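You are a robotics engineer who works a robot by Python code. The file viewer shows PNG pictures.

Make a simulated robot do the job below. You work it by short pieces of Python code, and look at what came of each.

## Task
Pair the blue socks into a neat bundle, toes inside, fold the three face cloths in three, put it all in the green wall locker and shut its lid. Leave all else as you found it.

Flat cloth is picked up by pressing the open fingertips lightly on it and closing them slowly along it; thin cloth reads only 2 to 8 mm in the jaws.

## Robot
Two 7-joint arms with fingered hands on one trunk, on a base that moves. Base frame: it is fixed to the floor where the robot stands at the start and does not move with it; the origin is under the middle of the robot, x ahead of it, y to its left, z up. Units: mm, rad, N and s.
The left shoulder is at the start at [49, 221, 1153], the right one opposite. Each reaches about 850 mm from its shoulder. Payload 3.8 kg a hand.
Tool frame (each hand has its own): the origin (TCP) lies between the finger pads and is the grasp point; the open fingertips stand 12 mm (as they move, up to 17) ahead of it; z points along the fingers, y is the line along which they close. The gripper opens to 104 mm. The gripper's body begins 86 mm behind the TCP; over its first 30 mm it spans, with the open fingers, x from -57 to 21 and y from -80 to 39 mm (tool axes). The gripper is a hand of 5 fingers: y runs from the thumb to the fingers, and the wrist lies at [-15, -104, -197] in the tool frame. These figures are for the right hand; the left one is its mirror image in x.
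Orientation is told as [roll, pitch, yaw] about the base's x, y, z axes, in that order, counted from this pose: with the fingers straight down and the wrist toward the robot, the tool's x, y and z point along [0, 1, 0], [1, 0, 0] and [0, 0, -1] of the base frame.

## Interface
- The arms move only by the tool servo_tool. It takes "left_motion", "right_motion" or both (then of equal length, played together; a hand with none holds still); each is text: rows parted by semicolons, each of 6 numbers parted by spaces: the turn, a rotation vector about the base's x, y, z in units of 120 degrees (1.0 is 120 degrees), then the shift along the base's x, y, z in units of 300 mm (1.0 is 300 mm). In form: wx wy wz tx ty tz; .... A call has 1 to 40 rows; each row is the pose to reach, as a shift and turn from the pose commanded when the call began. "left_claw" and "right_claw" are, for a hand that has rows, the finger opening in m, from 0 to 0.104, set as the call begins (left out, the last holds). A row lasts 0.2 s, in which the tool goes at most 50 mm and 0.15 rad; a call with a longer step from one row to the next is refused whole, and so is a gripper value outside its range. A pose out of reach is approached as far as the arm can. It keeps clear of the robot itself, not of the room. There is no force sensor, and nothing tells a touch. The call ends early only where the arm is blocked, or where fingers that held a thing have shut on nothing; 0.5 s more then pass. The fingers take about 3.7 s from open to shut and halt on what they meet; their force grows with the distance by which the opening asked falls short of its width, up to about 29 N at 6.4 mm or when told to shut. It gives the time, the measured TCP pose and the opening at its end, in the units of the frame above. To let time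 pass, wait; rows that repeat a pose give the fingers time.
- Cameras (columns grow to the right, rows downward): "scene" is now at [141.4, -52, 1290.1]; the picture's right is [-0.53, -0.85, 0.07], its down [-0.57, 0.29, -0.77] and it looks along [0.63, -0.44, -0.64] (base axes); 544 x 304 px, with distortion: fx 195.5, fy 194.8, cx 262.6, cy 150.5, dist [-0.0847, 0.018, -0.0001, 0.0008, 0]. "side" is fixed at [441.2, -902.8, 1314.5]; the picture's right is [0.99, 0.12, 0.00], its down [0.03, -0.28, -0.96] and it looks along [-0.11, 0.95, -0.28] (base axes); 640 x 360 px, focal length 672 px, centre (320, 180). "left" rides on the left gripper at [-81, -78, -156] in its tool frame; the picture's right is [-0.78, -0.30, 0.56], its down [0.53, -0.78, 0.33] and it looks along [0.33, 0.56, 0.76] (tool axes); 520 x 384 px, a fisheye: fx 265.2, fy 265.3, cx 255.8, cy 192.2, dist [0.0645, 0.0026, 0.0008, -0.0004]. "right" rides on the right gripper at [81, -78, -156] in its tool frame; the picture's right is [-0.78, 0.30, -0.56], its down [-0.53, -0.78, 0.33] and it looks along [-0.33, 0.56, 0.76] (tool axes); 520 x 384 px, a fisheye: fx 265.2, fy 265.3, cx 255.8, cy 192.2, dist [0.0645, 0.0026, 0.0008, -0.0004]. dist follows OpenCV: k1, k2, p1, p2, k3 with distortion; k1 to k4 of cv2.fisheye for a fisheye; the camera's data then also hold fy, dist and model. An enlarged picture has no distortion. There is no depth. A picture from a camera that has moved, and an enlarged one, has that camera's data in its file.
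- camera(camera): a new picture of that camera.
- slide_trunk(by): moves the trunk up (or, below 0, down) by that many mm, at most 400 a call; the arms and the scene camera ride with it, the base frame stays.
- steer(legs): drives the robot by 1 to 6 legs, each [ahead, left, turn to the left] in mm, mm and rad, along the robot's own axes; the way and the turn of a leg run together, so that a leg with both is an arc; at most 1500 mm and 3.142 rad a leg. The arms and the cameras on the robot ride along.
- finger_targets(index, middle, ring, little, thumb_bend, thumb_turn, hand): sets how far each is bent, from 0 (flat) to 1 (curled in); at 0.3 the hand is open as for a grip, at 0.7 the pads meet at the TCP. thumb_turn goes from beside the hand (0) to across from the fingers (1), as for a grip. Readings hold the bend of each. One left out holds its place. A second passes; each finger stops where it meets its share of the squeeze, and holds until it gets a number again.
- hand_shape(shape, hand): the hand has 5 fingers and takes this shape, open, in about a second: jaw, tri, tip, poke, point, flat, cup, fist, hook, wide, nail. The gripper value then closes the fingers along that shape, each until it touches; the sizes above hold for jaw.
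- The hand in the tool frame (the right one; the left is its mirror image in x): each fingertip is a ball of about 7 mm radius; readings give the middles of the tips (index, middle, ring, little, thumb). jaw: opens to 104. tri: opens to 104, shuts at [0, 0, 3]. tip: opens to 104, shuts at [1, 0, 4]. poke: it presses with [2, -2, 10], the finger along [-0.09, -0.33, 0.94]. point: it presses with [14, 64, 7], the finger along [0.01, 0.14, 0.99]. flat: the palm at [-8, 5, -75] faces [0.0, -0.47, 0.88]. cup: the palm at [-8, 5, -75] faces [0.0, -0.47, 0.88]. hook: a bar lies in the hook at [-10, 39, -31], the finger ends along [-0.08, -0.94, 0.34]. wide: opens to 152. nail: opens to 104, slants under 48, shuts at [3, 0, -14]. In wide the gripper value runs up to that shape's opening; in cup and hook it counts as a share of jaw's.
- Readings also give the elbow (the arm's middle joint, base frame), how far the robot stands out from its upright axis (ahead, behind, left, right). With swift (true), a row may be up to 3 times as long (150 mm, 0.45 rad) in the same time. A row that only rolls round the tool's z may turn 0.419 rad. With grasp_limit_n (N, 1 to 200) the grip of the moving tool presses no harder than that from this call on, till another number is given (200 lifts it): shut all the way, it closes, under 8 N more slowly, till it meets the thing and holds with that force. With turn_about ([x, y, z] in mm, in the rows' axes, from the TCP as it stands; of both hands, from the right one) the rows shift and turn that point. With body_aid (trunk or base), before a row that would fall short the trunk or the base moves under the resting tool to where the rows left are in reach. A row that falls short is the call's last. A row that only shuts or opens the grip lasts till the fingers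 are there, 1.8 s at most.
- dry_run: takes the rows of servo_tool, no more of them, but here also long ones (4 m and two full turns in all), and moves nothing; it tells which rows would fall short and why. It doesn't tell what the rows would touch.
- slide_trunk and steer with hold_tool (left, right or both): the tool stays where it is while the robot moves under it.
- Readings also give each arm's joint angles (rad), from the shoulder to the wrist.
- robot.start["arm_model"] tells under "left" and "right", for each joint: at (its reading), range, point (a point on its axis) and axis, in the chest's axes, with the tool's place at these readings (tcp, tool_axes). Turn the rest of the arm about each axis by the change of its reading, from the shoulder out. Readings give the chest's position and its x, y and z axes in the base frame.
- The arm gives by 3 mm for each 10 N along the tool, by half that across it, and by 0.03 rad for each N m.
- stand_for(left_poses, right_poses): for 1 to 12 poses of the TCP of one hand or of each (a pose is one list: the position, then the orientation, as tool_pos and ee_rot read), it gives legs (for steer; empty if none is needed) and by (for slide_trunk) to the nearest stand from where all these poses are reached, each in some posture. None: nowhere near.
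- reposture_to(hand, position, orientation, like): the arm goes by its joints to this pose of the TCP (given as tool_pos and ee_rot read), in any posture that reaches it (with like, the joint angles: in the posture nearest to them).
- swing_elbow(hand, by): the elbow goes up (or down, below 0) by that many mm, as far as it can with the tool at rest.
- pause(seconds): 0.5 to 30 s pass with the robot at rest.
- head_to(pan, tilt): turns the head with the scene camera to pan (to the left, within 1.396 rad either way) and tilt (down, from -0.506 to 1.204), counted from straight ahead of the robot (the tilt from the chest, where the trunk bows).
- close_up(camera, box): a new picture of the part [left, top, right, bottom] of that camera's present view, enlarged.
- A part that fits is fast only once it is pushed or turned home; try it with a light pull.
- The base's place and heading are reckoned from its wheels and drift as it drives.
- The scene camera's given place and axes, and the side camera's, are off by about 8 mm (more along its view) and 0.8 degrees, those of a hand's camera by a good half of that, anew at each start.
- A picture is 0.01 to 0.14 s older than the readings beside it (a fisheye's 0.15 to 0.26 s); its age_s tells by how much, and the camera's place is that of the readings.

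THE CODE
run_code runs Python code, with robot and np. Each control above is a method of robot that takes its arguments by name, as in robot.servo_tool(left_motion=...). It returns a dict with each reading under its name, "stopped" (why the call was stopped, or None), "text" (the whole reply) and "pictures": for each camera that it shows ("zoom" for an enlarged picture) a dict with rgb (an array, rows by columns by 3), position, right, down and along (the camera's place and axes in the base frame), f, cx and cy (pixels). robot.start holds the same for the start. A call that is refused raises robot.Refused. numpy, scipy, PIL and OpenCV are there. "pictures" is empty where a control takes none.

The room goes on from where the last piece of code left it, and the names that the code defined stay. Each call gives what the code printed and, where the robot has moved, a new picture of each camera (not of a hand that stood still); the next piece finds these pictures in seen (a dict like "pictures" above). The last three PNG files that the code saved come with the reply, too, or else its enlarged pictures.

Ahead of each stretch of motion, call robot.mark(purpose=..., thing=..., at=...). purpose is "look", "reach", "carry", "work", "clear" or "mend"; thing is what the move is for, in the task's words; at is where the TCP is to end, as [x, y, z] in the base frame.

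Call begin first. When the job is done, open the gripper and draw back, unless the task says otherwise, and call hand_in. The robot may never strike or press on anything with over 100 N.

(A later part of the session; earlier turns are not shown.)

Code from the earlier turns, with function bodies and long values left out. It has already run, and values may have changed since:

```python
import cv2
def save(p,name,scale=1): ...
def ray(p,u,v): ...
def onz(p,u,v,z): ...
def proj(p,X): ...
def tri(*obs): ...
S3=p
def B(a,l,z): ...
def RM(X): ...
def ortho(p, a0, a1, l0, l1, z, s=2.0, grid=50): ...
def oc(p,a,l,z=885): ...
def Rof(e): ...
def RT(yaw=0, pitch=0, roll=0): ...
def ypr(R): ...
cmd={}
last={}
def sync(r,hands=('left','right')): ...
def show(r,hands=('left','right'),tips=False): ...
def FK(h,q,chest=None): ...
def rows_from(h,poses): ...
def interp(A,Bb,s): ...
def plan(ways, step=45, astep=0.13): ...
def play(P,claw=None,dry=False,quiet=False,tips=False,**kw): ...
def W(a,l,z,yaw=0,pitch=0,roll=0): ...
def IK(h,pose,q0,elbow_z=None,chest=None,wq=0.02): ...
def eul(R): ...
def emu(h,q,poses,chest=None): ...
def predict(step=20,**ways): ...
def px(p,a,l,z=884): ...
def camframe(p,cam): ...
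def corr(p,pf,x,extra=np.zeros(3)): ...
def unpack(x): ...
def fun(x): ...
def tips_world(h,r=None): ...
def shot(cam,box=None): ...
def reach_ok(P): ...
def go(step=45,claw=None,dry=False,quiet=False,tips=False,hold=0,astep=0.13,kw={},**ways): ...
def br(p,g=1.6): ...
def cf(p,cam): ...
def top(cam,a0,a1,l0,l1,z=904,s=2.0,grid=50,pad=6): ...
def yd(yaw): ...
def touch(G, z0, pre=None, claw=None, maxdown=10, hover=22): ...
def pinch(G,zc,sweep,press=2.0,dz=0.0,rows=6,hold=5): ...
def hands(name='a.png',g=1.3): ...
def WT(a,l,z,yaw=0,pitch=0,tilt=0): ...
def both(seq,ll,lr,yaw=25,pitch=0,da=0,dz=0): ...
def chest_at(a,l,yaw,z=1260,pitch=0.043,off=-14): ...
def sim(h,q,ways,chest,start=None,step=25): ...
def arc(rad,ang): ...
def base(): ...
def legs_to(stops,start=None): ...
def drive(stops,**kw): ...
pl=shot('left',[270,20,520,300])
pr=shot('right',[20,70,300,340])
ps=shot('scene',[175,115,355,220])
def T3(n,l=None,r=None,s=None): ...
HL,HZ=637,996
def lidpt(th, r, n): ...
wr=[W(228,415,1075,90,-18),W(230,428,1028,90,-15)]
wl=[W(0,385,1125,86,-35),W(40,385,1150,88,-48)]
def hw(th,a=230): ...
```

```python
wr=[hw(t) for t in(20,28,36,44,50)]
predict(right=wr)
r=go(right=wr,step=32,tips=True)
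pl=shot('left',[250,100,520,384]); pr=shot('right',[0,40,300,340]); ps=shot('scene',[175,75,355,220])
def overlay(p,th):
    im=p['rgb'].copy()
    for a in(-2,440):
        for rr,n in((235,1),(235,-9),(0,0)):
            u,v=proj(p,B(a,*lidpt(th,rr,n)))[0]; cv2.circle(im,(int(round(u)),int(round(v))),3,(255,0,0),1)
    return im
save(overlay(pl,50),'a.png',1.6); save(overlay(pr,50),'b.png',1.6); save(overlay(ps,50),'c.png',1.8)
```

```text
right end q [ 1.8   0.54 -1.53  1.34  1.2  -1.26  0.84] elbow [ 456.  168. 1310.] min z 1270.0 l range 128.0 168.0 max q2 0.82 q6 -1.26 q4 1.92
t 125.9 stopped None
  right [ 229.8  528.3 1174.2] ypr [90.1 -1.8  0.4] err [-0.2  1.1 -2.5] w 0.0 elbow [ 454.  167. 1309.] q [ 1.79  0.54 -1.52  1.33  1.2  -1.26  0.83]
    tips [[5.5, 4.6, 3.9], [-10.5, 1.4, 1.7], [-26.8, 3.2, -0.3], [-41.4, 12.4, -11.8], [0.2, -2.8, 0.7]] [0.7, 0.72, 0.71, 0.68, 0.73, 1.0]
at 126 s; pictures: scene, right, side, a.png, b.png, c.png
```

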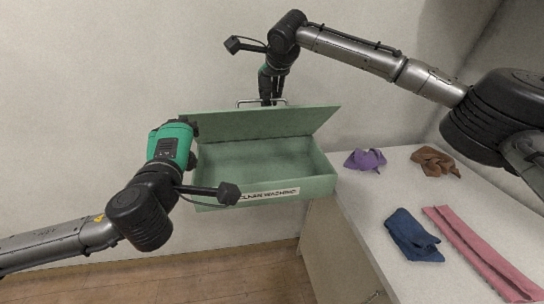

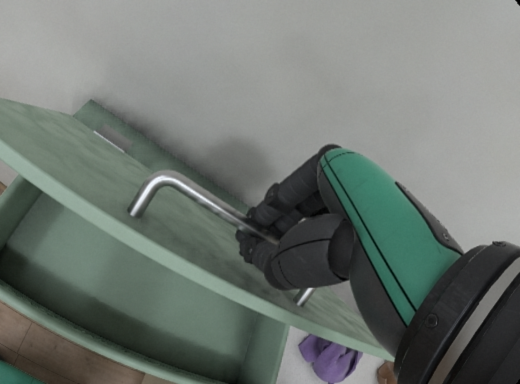

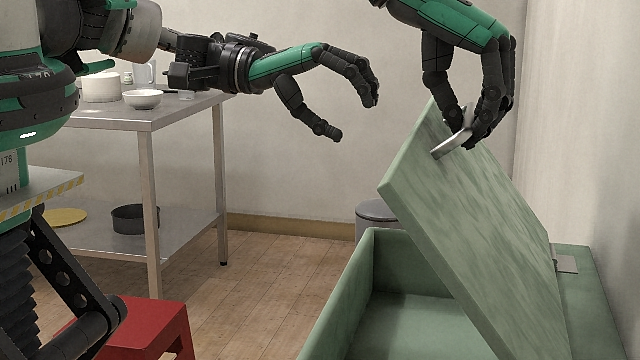

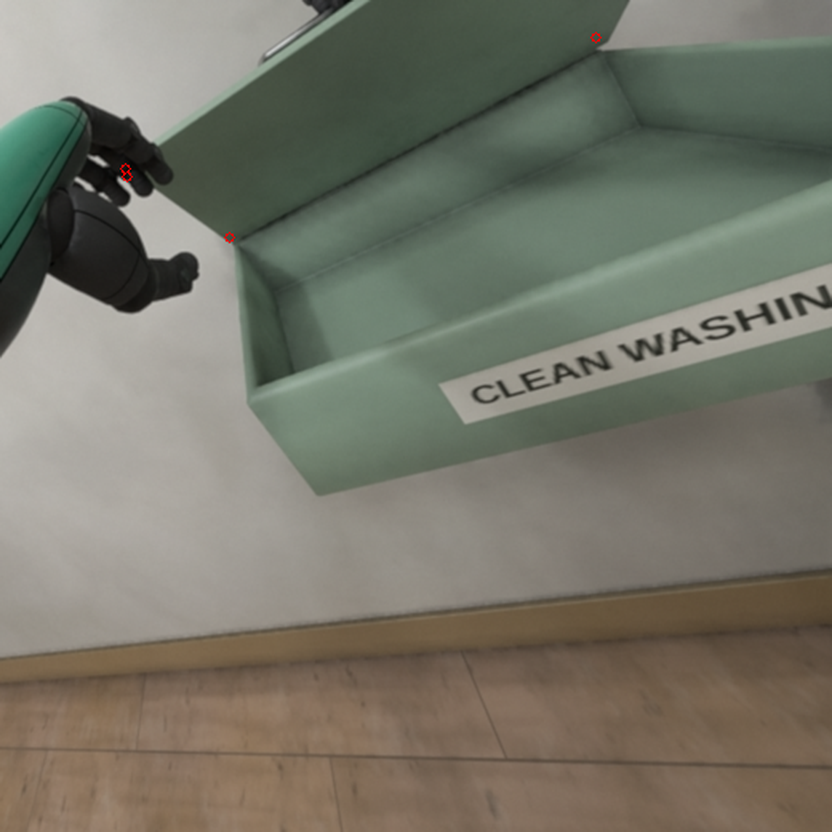

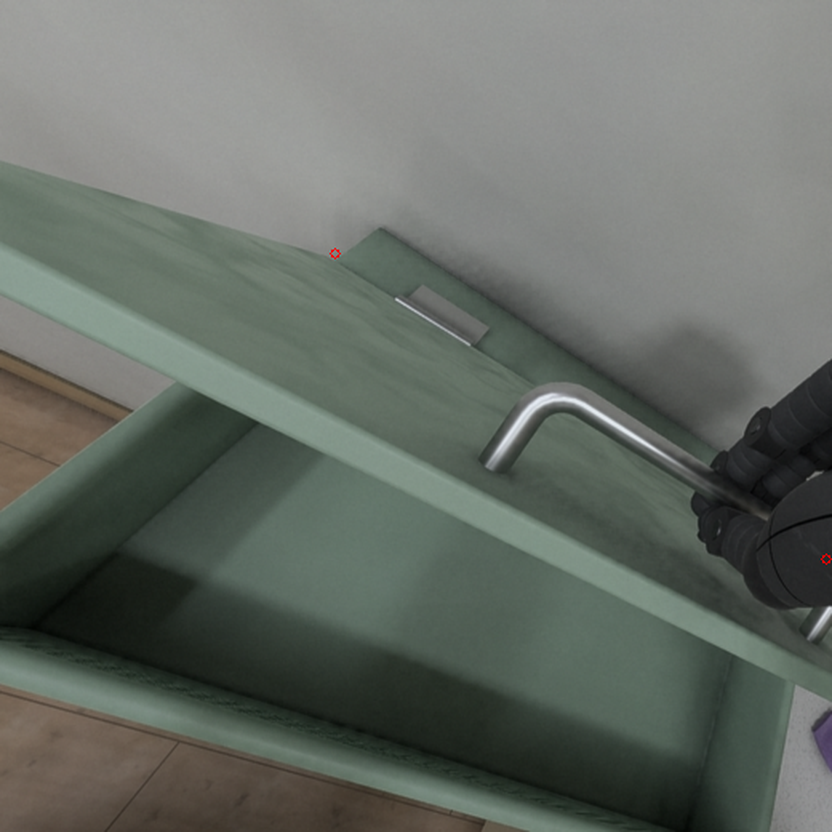

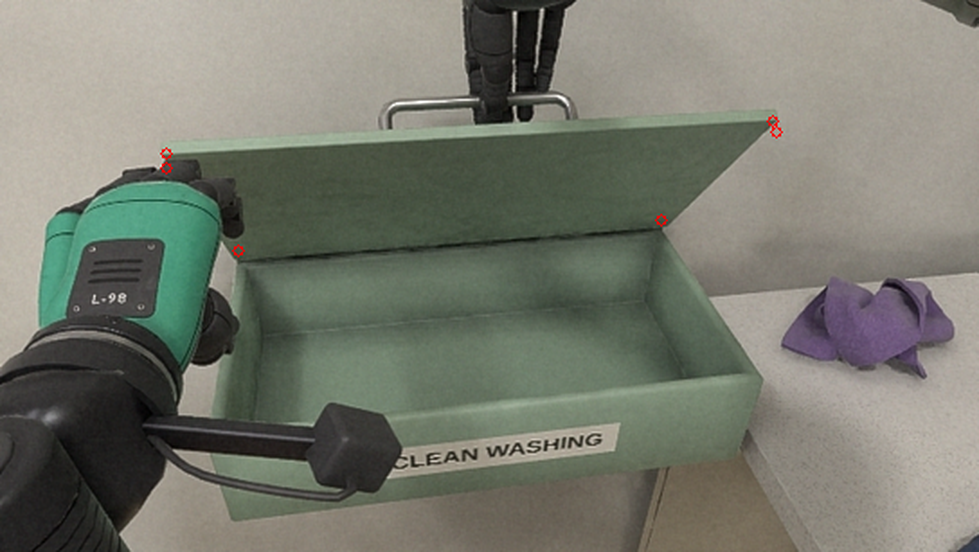

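```python
def fit_th(p,uv,a,r=235,n=1):
    ths=np.arange(0,110,0.25); d=[np.linalg.norm(proj(p,B(a,*lidpt(t,r,n)))[0]-uv) for t in ths]; i=int(np.argmin(d)); return ths[i],d[i]
print(fit_th(ps,np.array([775,110])/1.8,440),fit_th(ps,np.array([167,142])/1.8,-2))
X=onz(pr,300/1.6,395/1.6,1182); print(RM(X), lidpt(52.5,235,1))
TH=52.5
def lw(th,r=224,n=-4,rel=-12,a=60): return W(a,*lidpt(th,r,n),90,-(90-th)+rel)
wl=[lw(TH,285),lw(TH,224)]
predict(left=wl)
predict(left=wl+[lw(70),lw(92,rel=-18)])
robot.mark(purpose='reach',thing='front edge of the locker lid',at=wl[-1][0].tolist())
r=go(left=wl,step=[30,15],tips=True)
save(br(shot('left',[150,120,370,340])),'a.png',1.4)
```

```text
(np.float64(51.75), np.float64(2.37451443366698)) (np.float64(52.0), np.float64(0.8037269378281955))
[ 103.8880876   489.94015004 1182.        ] (np.float64(494.73441752324186), np.float64(1183.0467963974488))
left end q [ 1.24  0.61 -1.29  1.94 -0.15 -1.29  1.39] elbow [-257.  157. 1176.] min z 1171.0 l range 124.0 158.0 max q2 0.79 q6 -1.47 q4 2.32
left end q [ 1.66  0.06 -1.11  0.67  0.72 -1.1   0.62] elbow [-102.  206. 1288.] min z 1171.0 l range 124.0 207.0 max q2 0.79 q6 -1.47 q4 2.32
t 129.0 stopped None
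  left [  59.8  497.4 1171.8] ypr [ 89.8 -49.2   0. ] err [-0.2 -0.1  0.5] w 43.7 elbow [-258.  154. 1173.] q [ 1.24  0.61 -1.27  1.94 -0.14 -1.28  1.37]
    tips [[-5.4, 29.3, 4.4], [10.6, 28.7, 3.6], [27.6, 29.1, 0.4], [42.0, 30.9, -11.6], [0.2, -30.2, 2.8]] [0.53, 0.53, 0.53, 0.53, 0.54, 1.0]
at 129 s; pictures: scene, left, side, a.png
```

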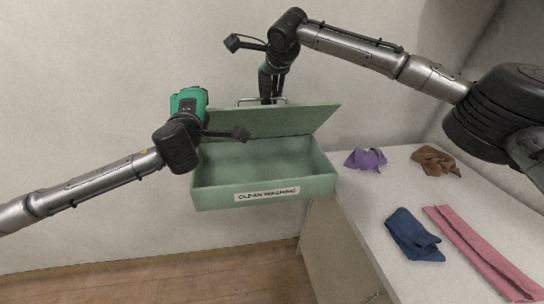

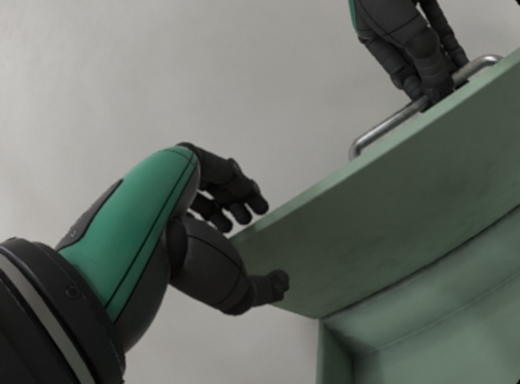

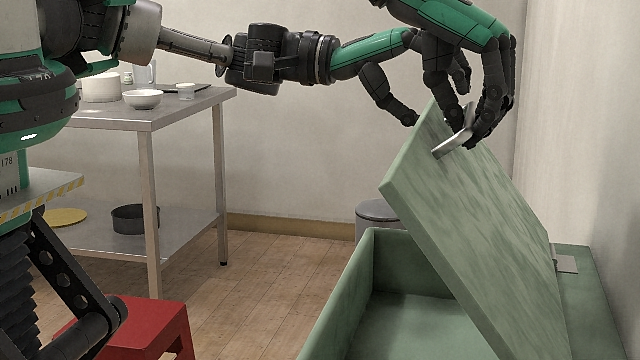

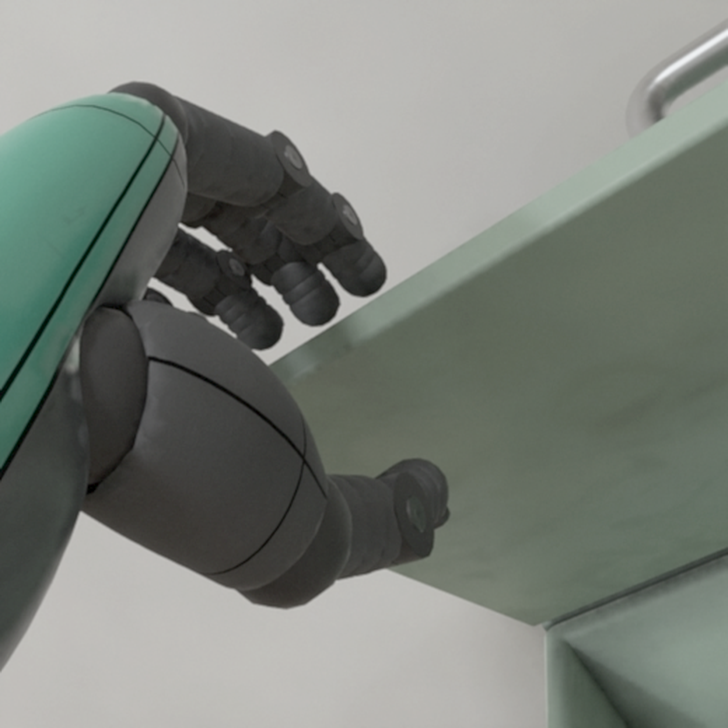

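```python
p=shot('left',[150,120,370,340]); im=br(p).copy()
for n,col in((1,(255,0,0)),(-9,(0,0,255))):
    uv=proj(p,[B(a,*lidpt(52,235,n)) for a in np.linspace(0,170,18)])
    for u,v in uv: cv2.circle(im,(int(round(u)),int(round(v))),2,col,-1)
u,v=proj(p,last['left_tool_pos'])[0]; cv2.circle(im,(int(u),int(v)),4,(255,255,0),1)
save(im,'a.png',1.6)
```

```text
at 129 s; pictures: a.png
```

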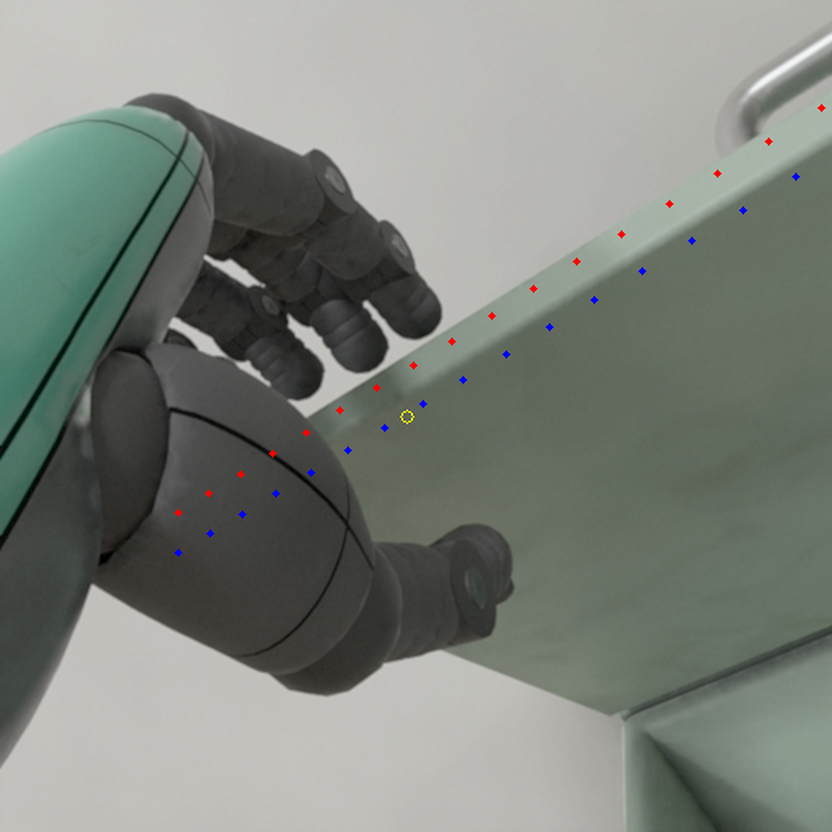

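```python
TH=52.7
r=go(left=[lw(TH,220)],claw=0,hold=7,tips=True)
robot.mark(purpose='clear',thing='handle of the locker lid',at=B(300,340,1200).tolist())
r=go(right=[cmd['right']],claw=30,hold=2)
p0=RM(cmd['right'][0])
wr=[W(230,p0[1],p0[2]+45,90,-8),W(260,470,1240,90,-20),W(310,370,1200,92,-25)]
predict(right=wr)
r=go(right=wr,step=[18,30,40]); show(r,['left'])
```

```text
t 131.1 stopped None
  left [  60.6  500.6 1169.1] ypr [ 89.5 -49.2   0.2] err [0.6 0.1 0.5] w 8.9 elbow [-256.  154. 1172.] q [ 1.23  0.61 -1.27  1.93 -0.15 -1.27  1.37]
    tips [[-5.9, 9.9, 3.1], [10.9, 9.7, 3.5], [27.4, 12.2, -0.3], [43.3, 12.1, -11.0], [0.5, -10.7, 1.7]] [0.69, 0.68, 0.67, 0.67, 0.66, 1.0]
t 133.2 stopped None
  right [ 229.6  528.  1179.2] ypr [90.  -2.3  0. ] err [-0.4  0.8  2.5] w 28.5 elbow [ 453.  167. 1314.] q [ 1.82  0.54 -1.55  1.32  1.22 -1.26  0.83]
right end q [ 1.86  1.3  -1.55  2.36  0.83 -1.17  1.18] elbow [ 601.   11. 1285.] min z 1285.0 l range 11.0 165.0 max q2 1.3 q6 -1.25 q4 2.36
t 136.1 stopped None
  right [ 310.6  370.4 1199.1] ypr [ 92.  -24.7   0.1] err [ 0.6  0.4 -0.9] w 31.1 elbow [ 601.   11. 1282.] q [ 1.8   1.3  -1.5   2.35  0.83 -1.18  1.16]
t 136.1 stopped None
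  left [  61.2  499.2 1168.7] ypr [ 89.1 -49.1   0.3] err [ 1.2 -1.3  0.1] w 4.4 elbow [-257.  153. 1173.] q [ 1.23  0.61 -1.28  1.93 -0.14 -1.26  1.37]
at 136 s; pictures: scene, right, left, side
```

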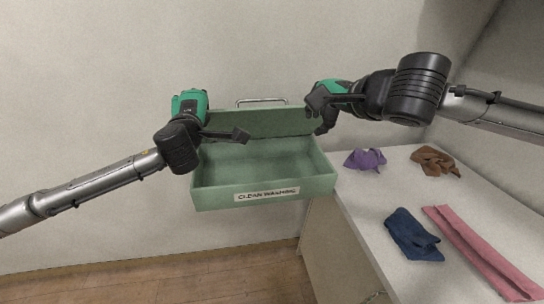

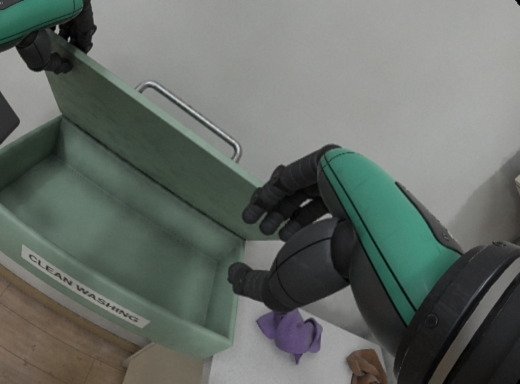

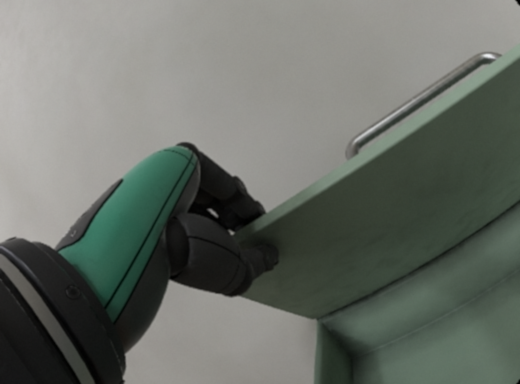

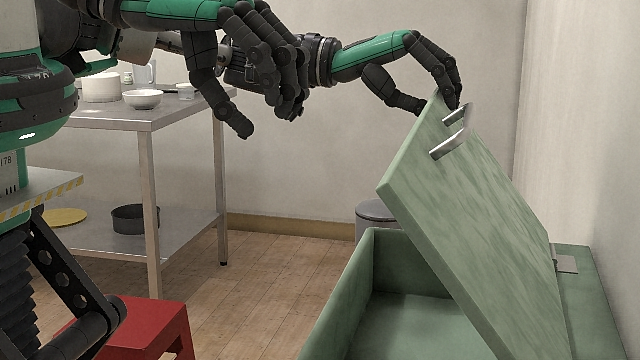

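```python
wl=[lw(t,220,rel=-12-6*(t-52.7)/37) for t in(59,66,73,80,85,89)]
robot.mark(purpose='work',thing='open the lid of the green wall locker',at=wl[-1][0].tolist())
r=go(left=wl,step=[15,28,28,28,20,8],tips=True)
save(robot.close_up(camera='side',box=[380,0,640,300])['pictures']['zoom'],'a.png',1.5)
save(br(shot('right',[0,0,330,330])),'b.png',1.5)
```

```text
t 138.2 stopped None
  left [  60.2  626.6 1215.7] ypr [ 89.5 -18.1  -0.1] err [ 0.2 -2.6 -0.2] w 4.1 elbow [-130.  205. 1268.] q [ 1.6   0.15 -1.09  0.88  0.65 -1.15  0.69]
    tips [[-4.4, 8.8, 3.8], [10.7, 9.4, 4.4], [27.1, 10.9, 0.5], [42.6, 13.9, -11.5], [-0.5, -10.3, 2.2]] [0.69, 0.68, 0.68, 0.67, 0.67, 1.0]
at 138 s; pictures: scene, left, side, a.png, b.png
```

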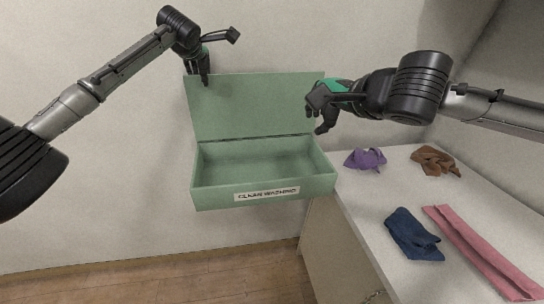

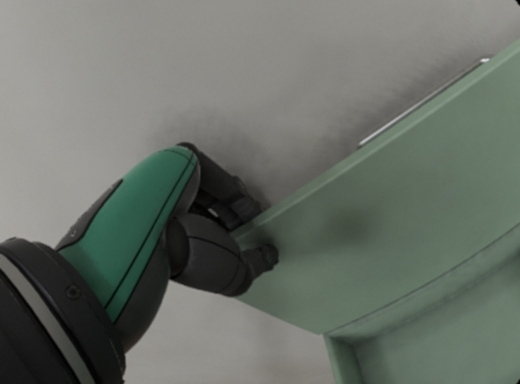

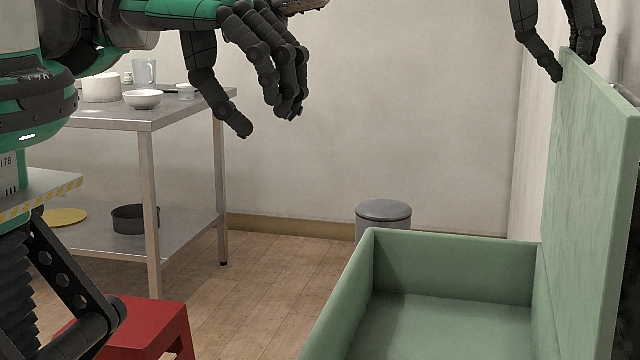

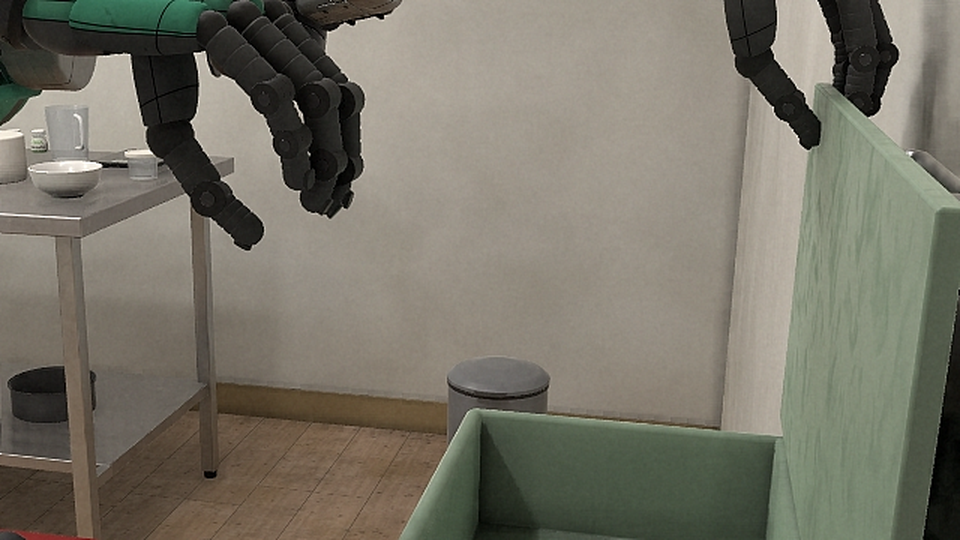

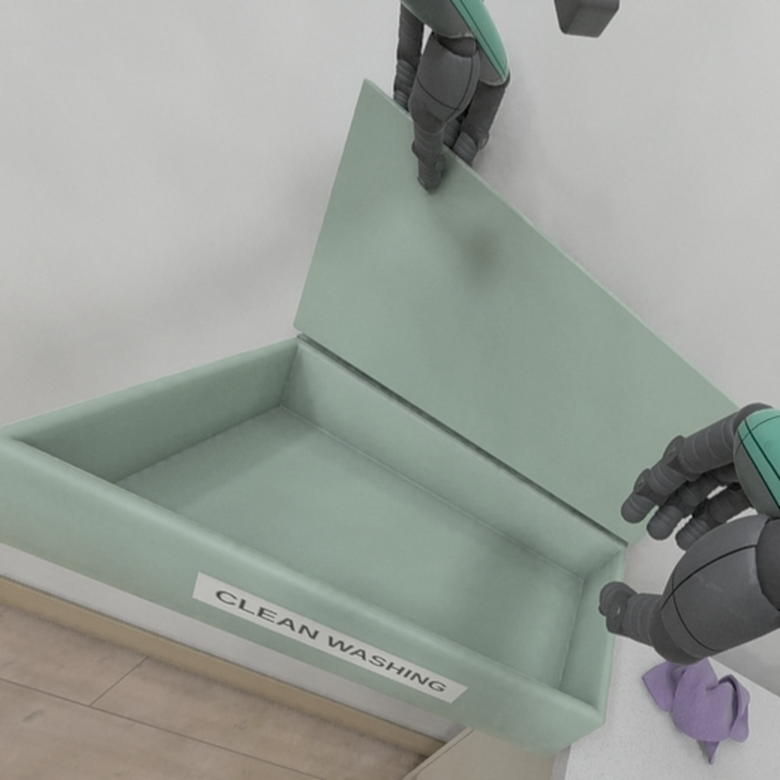

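```python
r=go(left=[lw(90.7,220,rel=-18)],step=4,tips=True)
p=shot('scene',[170,60,350,215]); save(p,'a.png',1.8)
```

```text
t 138.9 stopped None
  left [  59.9  632.6 1215.7] ypr [ 89.4 -16.6  -0.3] err [-0.1 -3.1 -0.3] w 4.1 elbow [-116.  205. 1275.] q [ 1.62  0.1  -1.08  0.77  0.68 -1.13  0.64]
    tips [[-5.7, 9.0, 5.1], [10.7, 9.4, 4.4], [27.1, 10.9, 0.5], [42.6, 13.9, -11.5], [-0.5, -10.3, 2.2]] [0.69, 0.68, 0.68, 0.67, 0.67, 1.0]
at 139 s; pictures: scene, left, side, a.png
```

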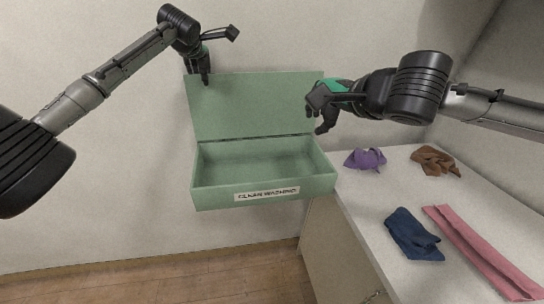

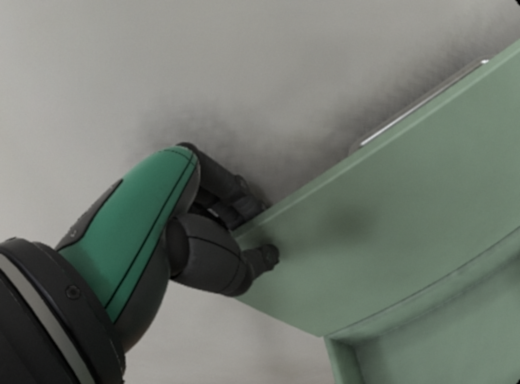

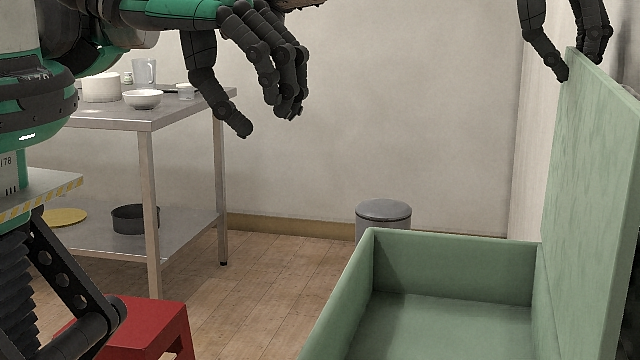

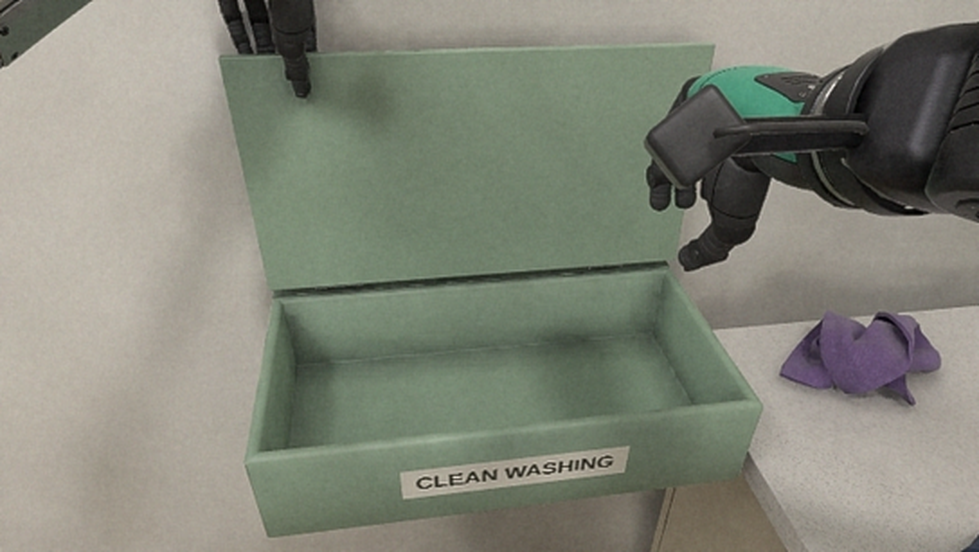

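```python
r=go(left=[lw(92.5,220,rel=-19.5)],step=4,tips=True)
s1=robot.camera(camera='side')['pictures']['side']
pz=RM(r['left_tool_pos'])
r=go(left=[W(60,pz[1],pz[2],90,-17)],claw=26,hold=6,tips=True)
s2=robot.camera(camera='side')['pictures']['side']
save(np.hstack([s1['rgb'][:,480:],s2['rgb'][:,480:]]),'a.png',3)
```

```text
t 139.6 stopped None
  left [  60.1  634.2 1216.9] ypr [ 89.5 -16.4  -0.2] err [ 0.1 -8.4  0.9] w 4.4 elbow [-107.  205. 1279.] q [ 1.64  0.07 -1.08  0.71  0.69 -1.11  0.61]
    tips [[-5.1, 8.4, 3.3], [10.4, 8.2, 3.2], [27.1, 10.0, -1.2], [43.6, 11.1, -12.0], [0.3, -12.5, 3.4]] [0.7, 0.7, 0.69, 0.68, 0.66, 1.0]
t 141.8 stopped None
  left [  59.9  633.9 1217.2] ypr [ 89.8 -17.1   0.1] err [-0.1 -0.3  0.3] w 26.6 elbow [-114.  205. 1276.] q [ 1.62  0.09 -1.08  0.76  0.66 -1.13  0.65]
    tips [[-4.7, 21.3, 4.4], [10.9, 20.1, 3.9], [28.5, 19.6, 0.2], [41.9, 23.2, -12.1], [0.0, -21.2, 2.2]] [0.6, 0.6, 0.6, 0.6, 0.6, 1.0]
at 142 s; pictures: scene, left, side, a.png
```

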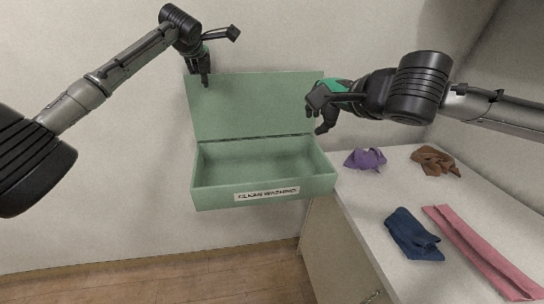

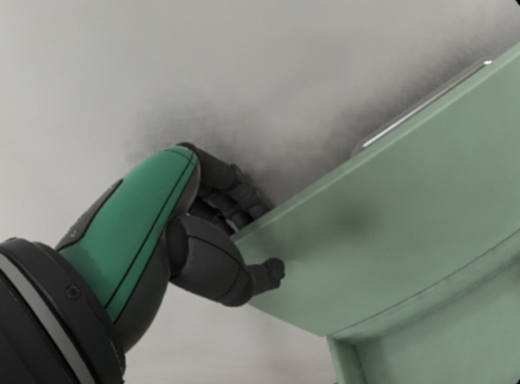

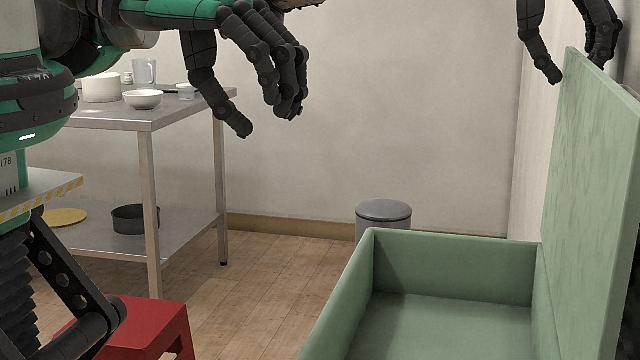

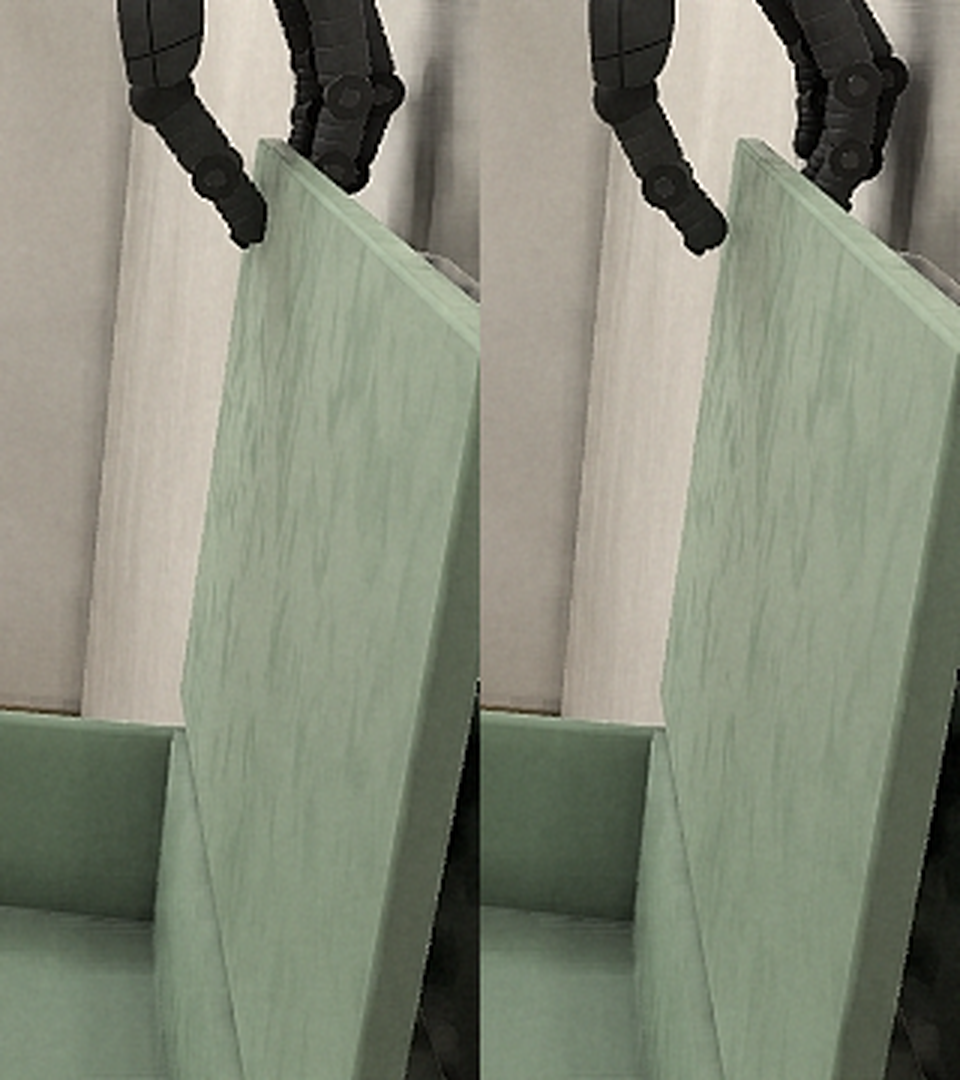

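```python
robot.mark(purpose='clear',thing='locker lid',at=B(-20,400,1150).tolist())
wl=[W(60,626,1262,90,-22),W(50,570,1275,88,-26),W(-10,410,1150,80,-15)]
wr=[cmd['right'],W(290,375,1180,95,-20),W(240,400,1130,100,-10)]
predict(left=wl,right=wr)
r=go(left=wl,right=wr,step=[16,28,42])
S3c=cf(S3,'scene')
for n,(u,v) in dict(st1=(511,411),st2=(600,379),st3=(697,421),st4=(614,469),red1=(620,375),red2=(716,410),tray1=(472,403),tray2=(588,366),green=(632,355),end=(780,385)).items():
    print(n,RM(onz(S3c,u/2.5,v/2.5,902)).round())
ps=shot('scene',[175,115,355,220]); save(ps,'a.png',2)
pl=shot('left',[230,60,520,384]); pr=shot('right',[0,40,330,360]); save(pl,'b.png',1.8); save(pr,'c.png',1.8)
```

```text
left end q [ 1.26  0.88 -1.01  2.1   0.78 -1.37  0.92] elbow [-322.  112. 1202.] min z 1202.0 l range 112.0 205.0 max q2 0.88 q6 -1.39 q4 2.1
right end q [ 1.78  0.98 -1.61  2.08  1.01 -1.14  1.06] elbow [ 555.   90. 1289.] min z 1285.0 l range 10.0 90.0 max q2 1.29 q6 -1.17 q4 2.35
t 144.8 stopped None
  left [  -9.2  409.6 1150.1] ypr [ 80.  -15.2   0.2] err [ 0.8 -0.4  0.1] w 26.6 elbow [-324.  112. 1210.] q [ 1.3   0.89 -1.06  2.1   0.79 -1.36  0.94]
  right [ 240.7  399.4 1130.1] ypr [100.  -10.    0.2] err [ 0.7 -0.6  0.1] w 31.1 elbow [ 556.   89. 1286.] q [ 1.76  0.99 -1.59  2.08  1.   -1.15  1.05]
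st1 [ 759. -628.  902.]
st2 [ 755. -871.  902.]
st3 [ 499. -862.  902.]
st4 [ 505. -617.  902.]
red1 [ 742. -925.  902.]
red2 [ 497. -936.  902.]
tray1 [ 830. -595.  902.]
tray2 [ 824. -908.  902.]
green [  807. -1054.   902.]
end [  456. -1187.   902.]
at 145 s; pictures: scene, right, left, side, a.png, b.png, c.png
```

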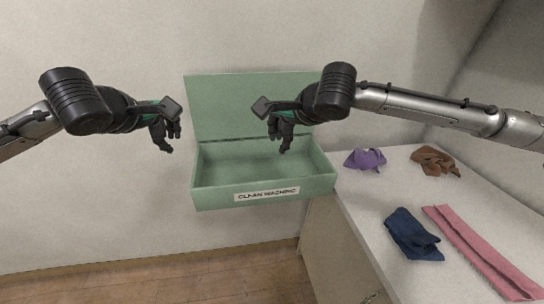

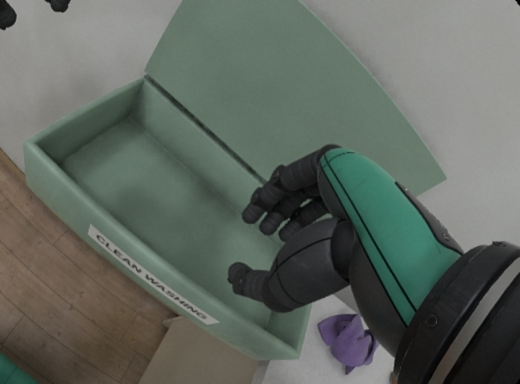

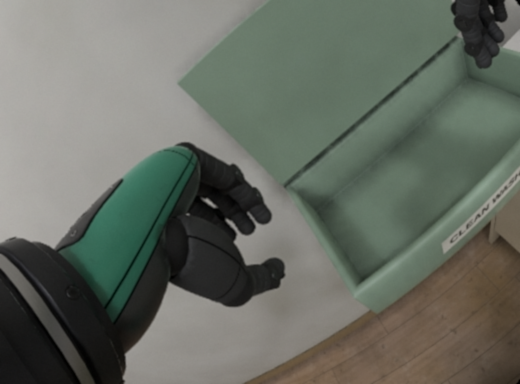

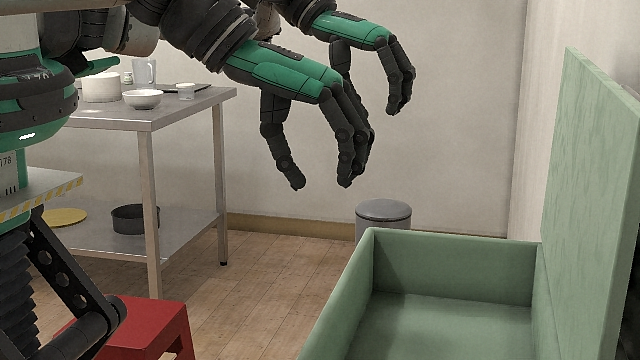

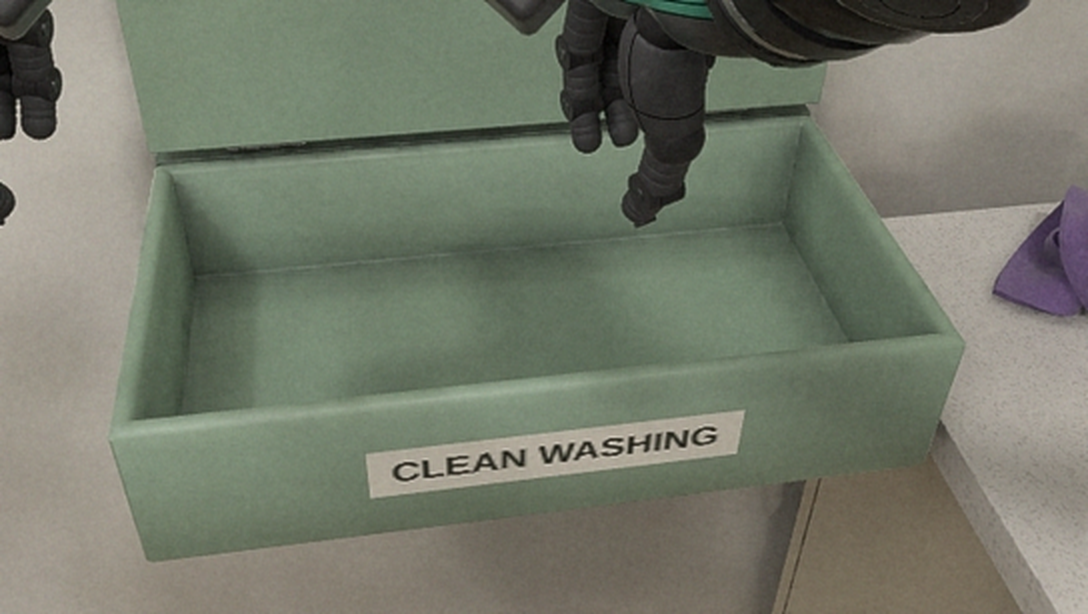

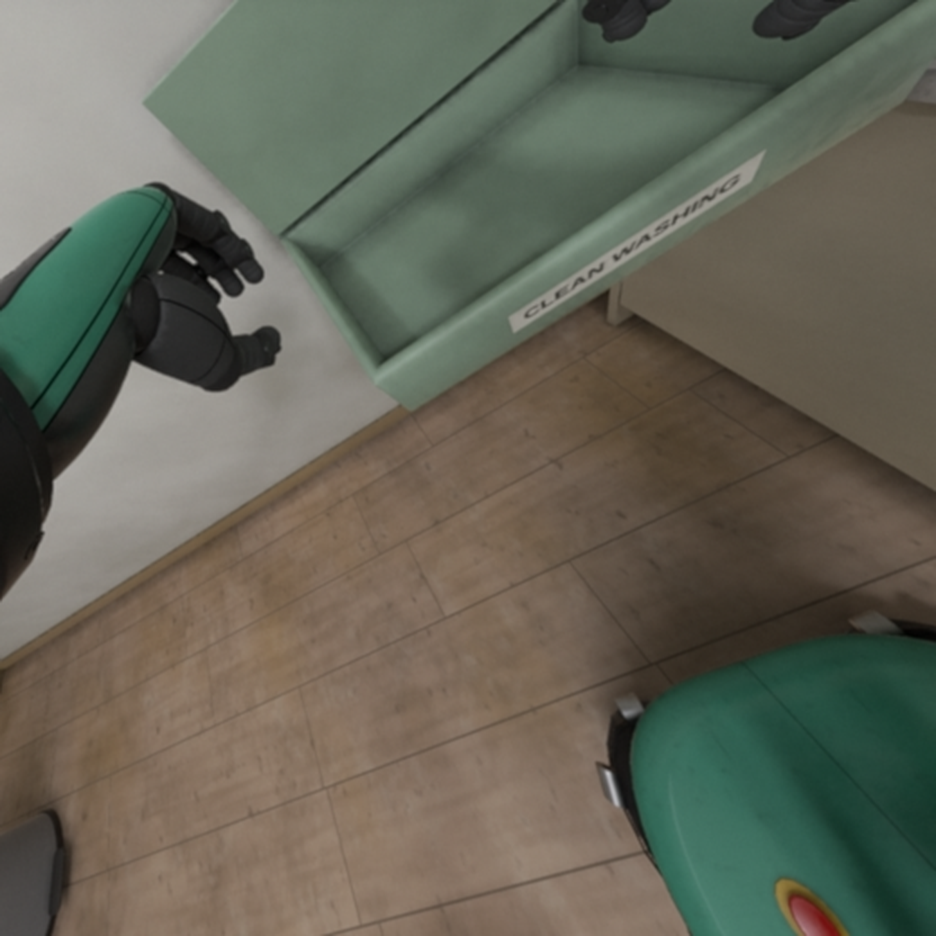

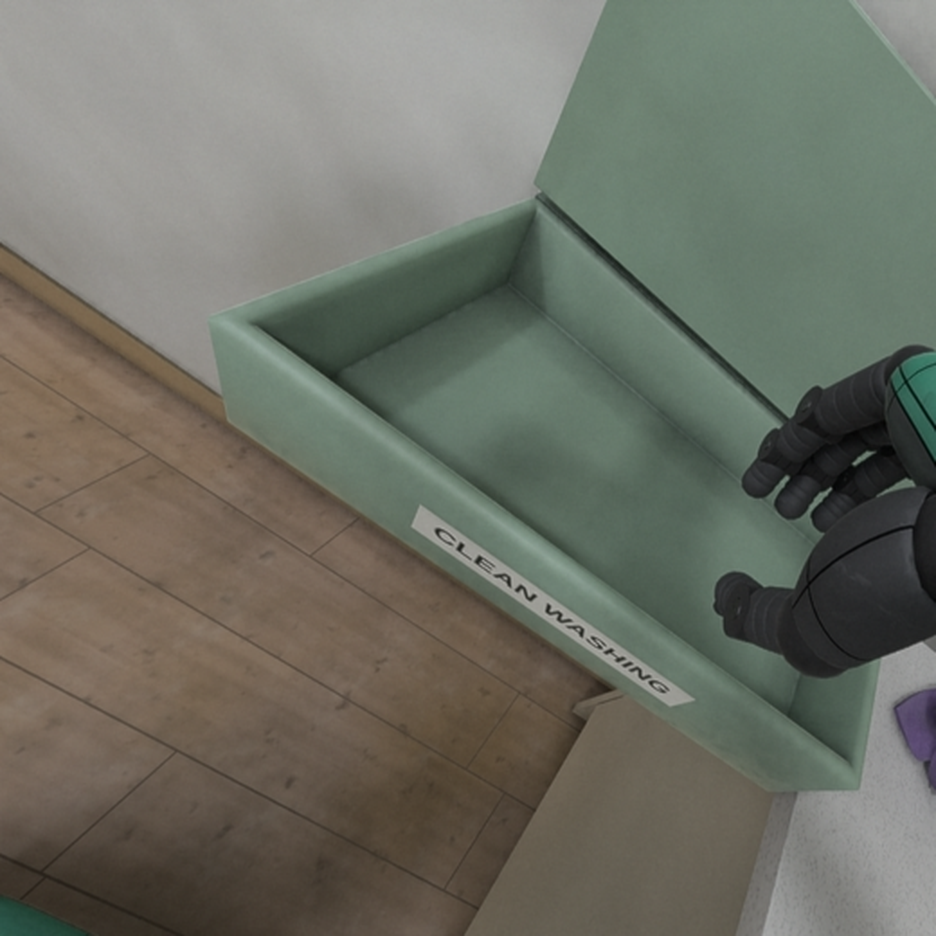

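```python
T3('floor bl',(322,268),(509,284),(194,275))
T3('floor br',(579,66),None,(783,223))
T3('rim in fl',(382,362),(250,322),(130,420))
T3('rim in fr',None,(852,762),(938,334))
T3('rim in bl',(296,240),(536,208),(171,175))
T3('rim out fl',(374,379),(210,320),(110,437))
T3('rim out fr',None,(860,790),(964,343))
T3('lid top l',(142,102),(None),None) if False else None
LOCK=dict(side=seen['side'],scene=ps)
robot.mark(purpose='reach',thing='striped face cloth',at=B(520,-640,925).tolist())
r=drive([(70,-260,0),(140,-745,0)])
r=robot.head_to(pan=0,tilt=0.8); last.update(r)
save(top('scene',430,900,-1250,-550,902,1.7),'a.png')
```

```text
floor bl [ 13.3 612.2 904.1] [2.8, 2.6, 4.2]
floor br [428.5 615.3 898.9] [3.3, 3.3]
rim in fl [ 11.  409.5 987.3] [4.8, 0.6, 4.8]
rim in fr [433.  412.3 983.2] [1.6, 1.6]
rim in bl [ 15.2 602.2 995. ] [5.8, 5.1, 4.7]
rim out fl [ -1.2 403.6 981.5] [2.7, 1.3, 2.0]
rim out fr [439.5 398.4 988.6] [1.3, 1.3]
t 154.6 stopped stopped in leg 2: the robot was blocked (the scanner: something stands in the base's way); the commanded pose is now the measured one
  left [ 604.3 -298.7 1150.5] ypr [-12.5 -15.    0. ] err [0. 0. 0.] w 26.6 elbow [ 320.   28. 1210.] q [ 1.3   0.89 -1.05  2.1   0.79 -1.36  0.94]
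  right [ 583.  -548.4 1130.2] ypr [  7.5 -10.    0.2] err [0. 0. 0.] w 31.1 elbow [ 260. -851. 1286.] q [ 1.76  0.99 -1.59  2.09  1.   -1.15  1.06]
base [  78.3 -394.8   -2.8] [570.0, 370.0, 500.0, 510.0]
time: 154.6
left_tool_pos: [-374.1, -560.8, 1150.5]
left_ee_rot: [0.0, -0.262, -1.918]
left_width: 26.6
left_shape: jaw
left_bend: [0.6, 0.6, 0.6, 0.6, 0.6, 1.0]
left_fingertips: [[-4.7, 21.3, 4.4], [10.9, 20.1, 3.9], [28.5, 19.6, 0.2], [41.9, 23.2, -12.1], [0.0, -21.2, 2.2]]
left_joint angles: [1.297, 0.892, -1.052, 2.103, 0.794, -1.358, 0.941]
left_elbow: [-13.0, -320.9, 1209.9]
right_tool_pos:
at 156 s; pictures: scene, right, left, side, a.png
```

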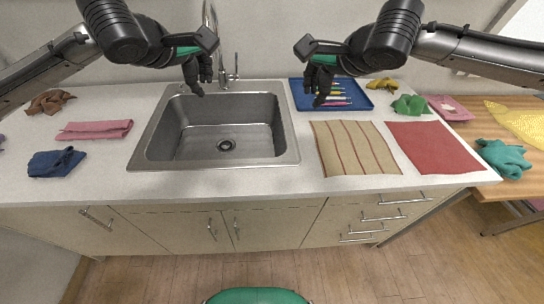

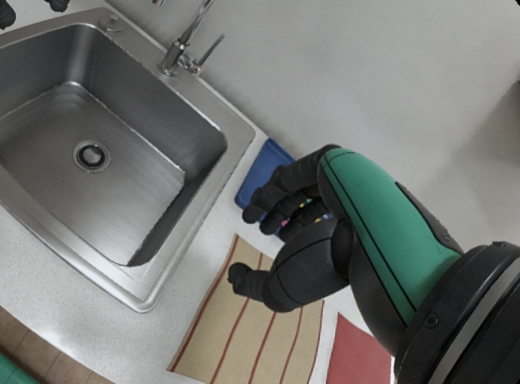

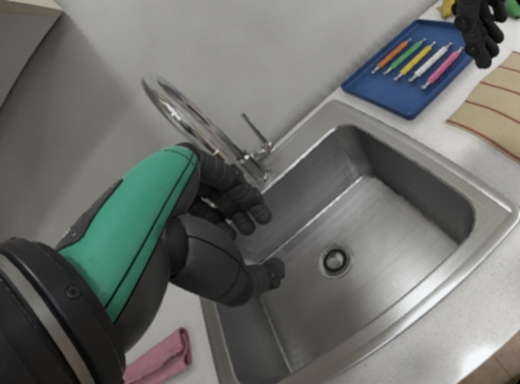

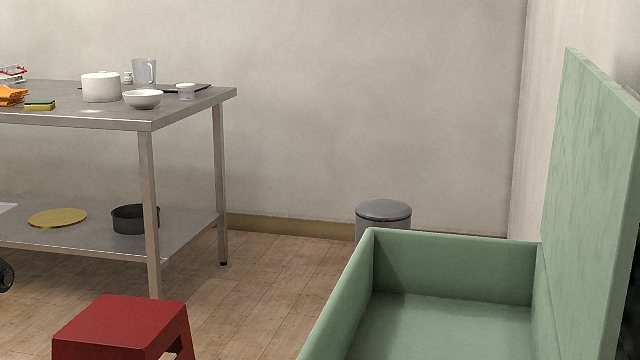

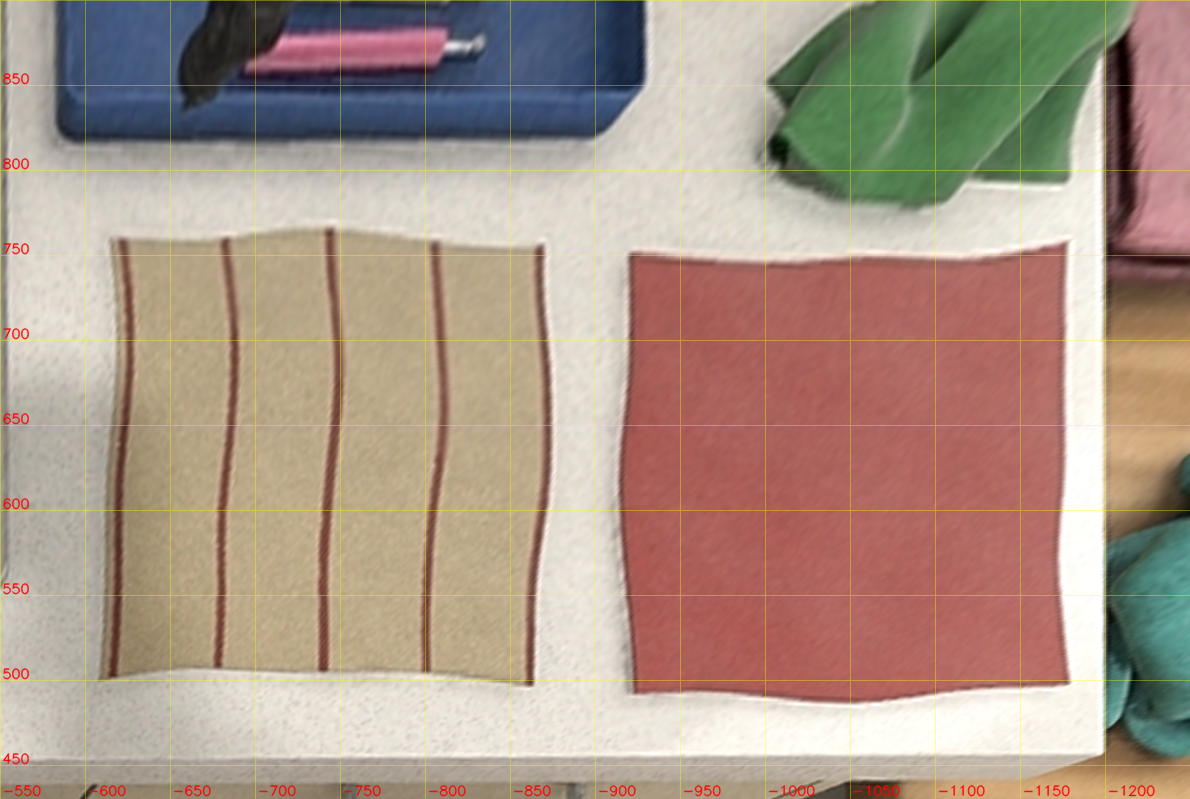

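```python
print(r['text'] if False else '')
robot.mark(purpose='look',thing='what blocks the way to the face cloths',at=B(583,-548,1130).tolist())
r=robot.head_to(pan=-1.39,tilt=1.2); last.update(r)
p=shot('scene'); save(p,'a.png',2.4); SB=p
save(ortho(p,-700,600,-1400,-200,0,0.8,100),'b.png')
```

```text
at 158 s; pictures: scene, side, a.png, b.png
```

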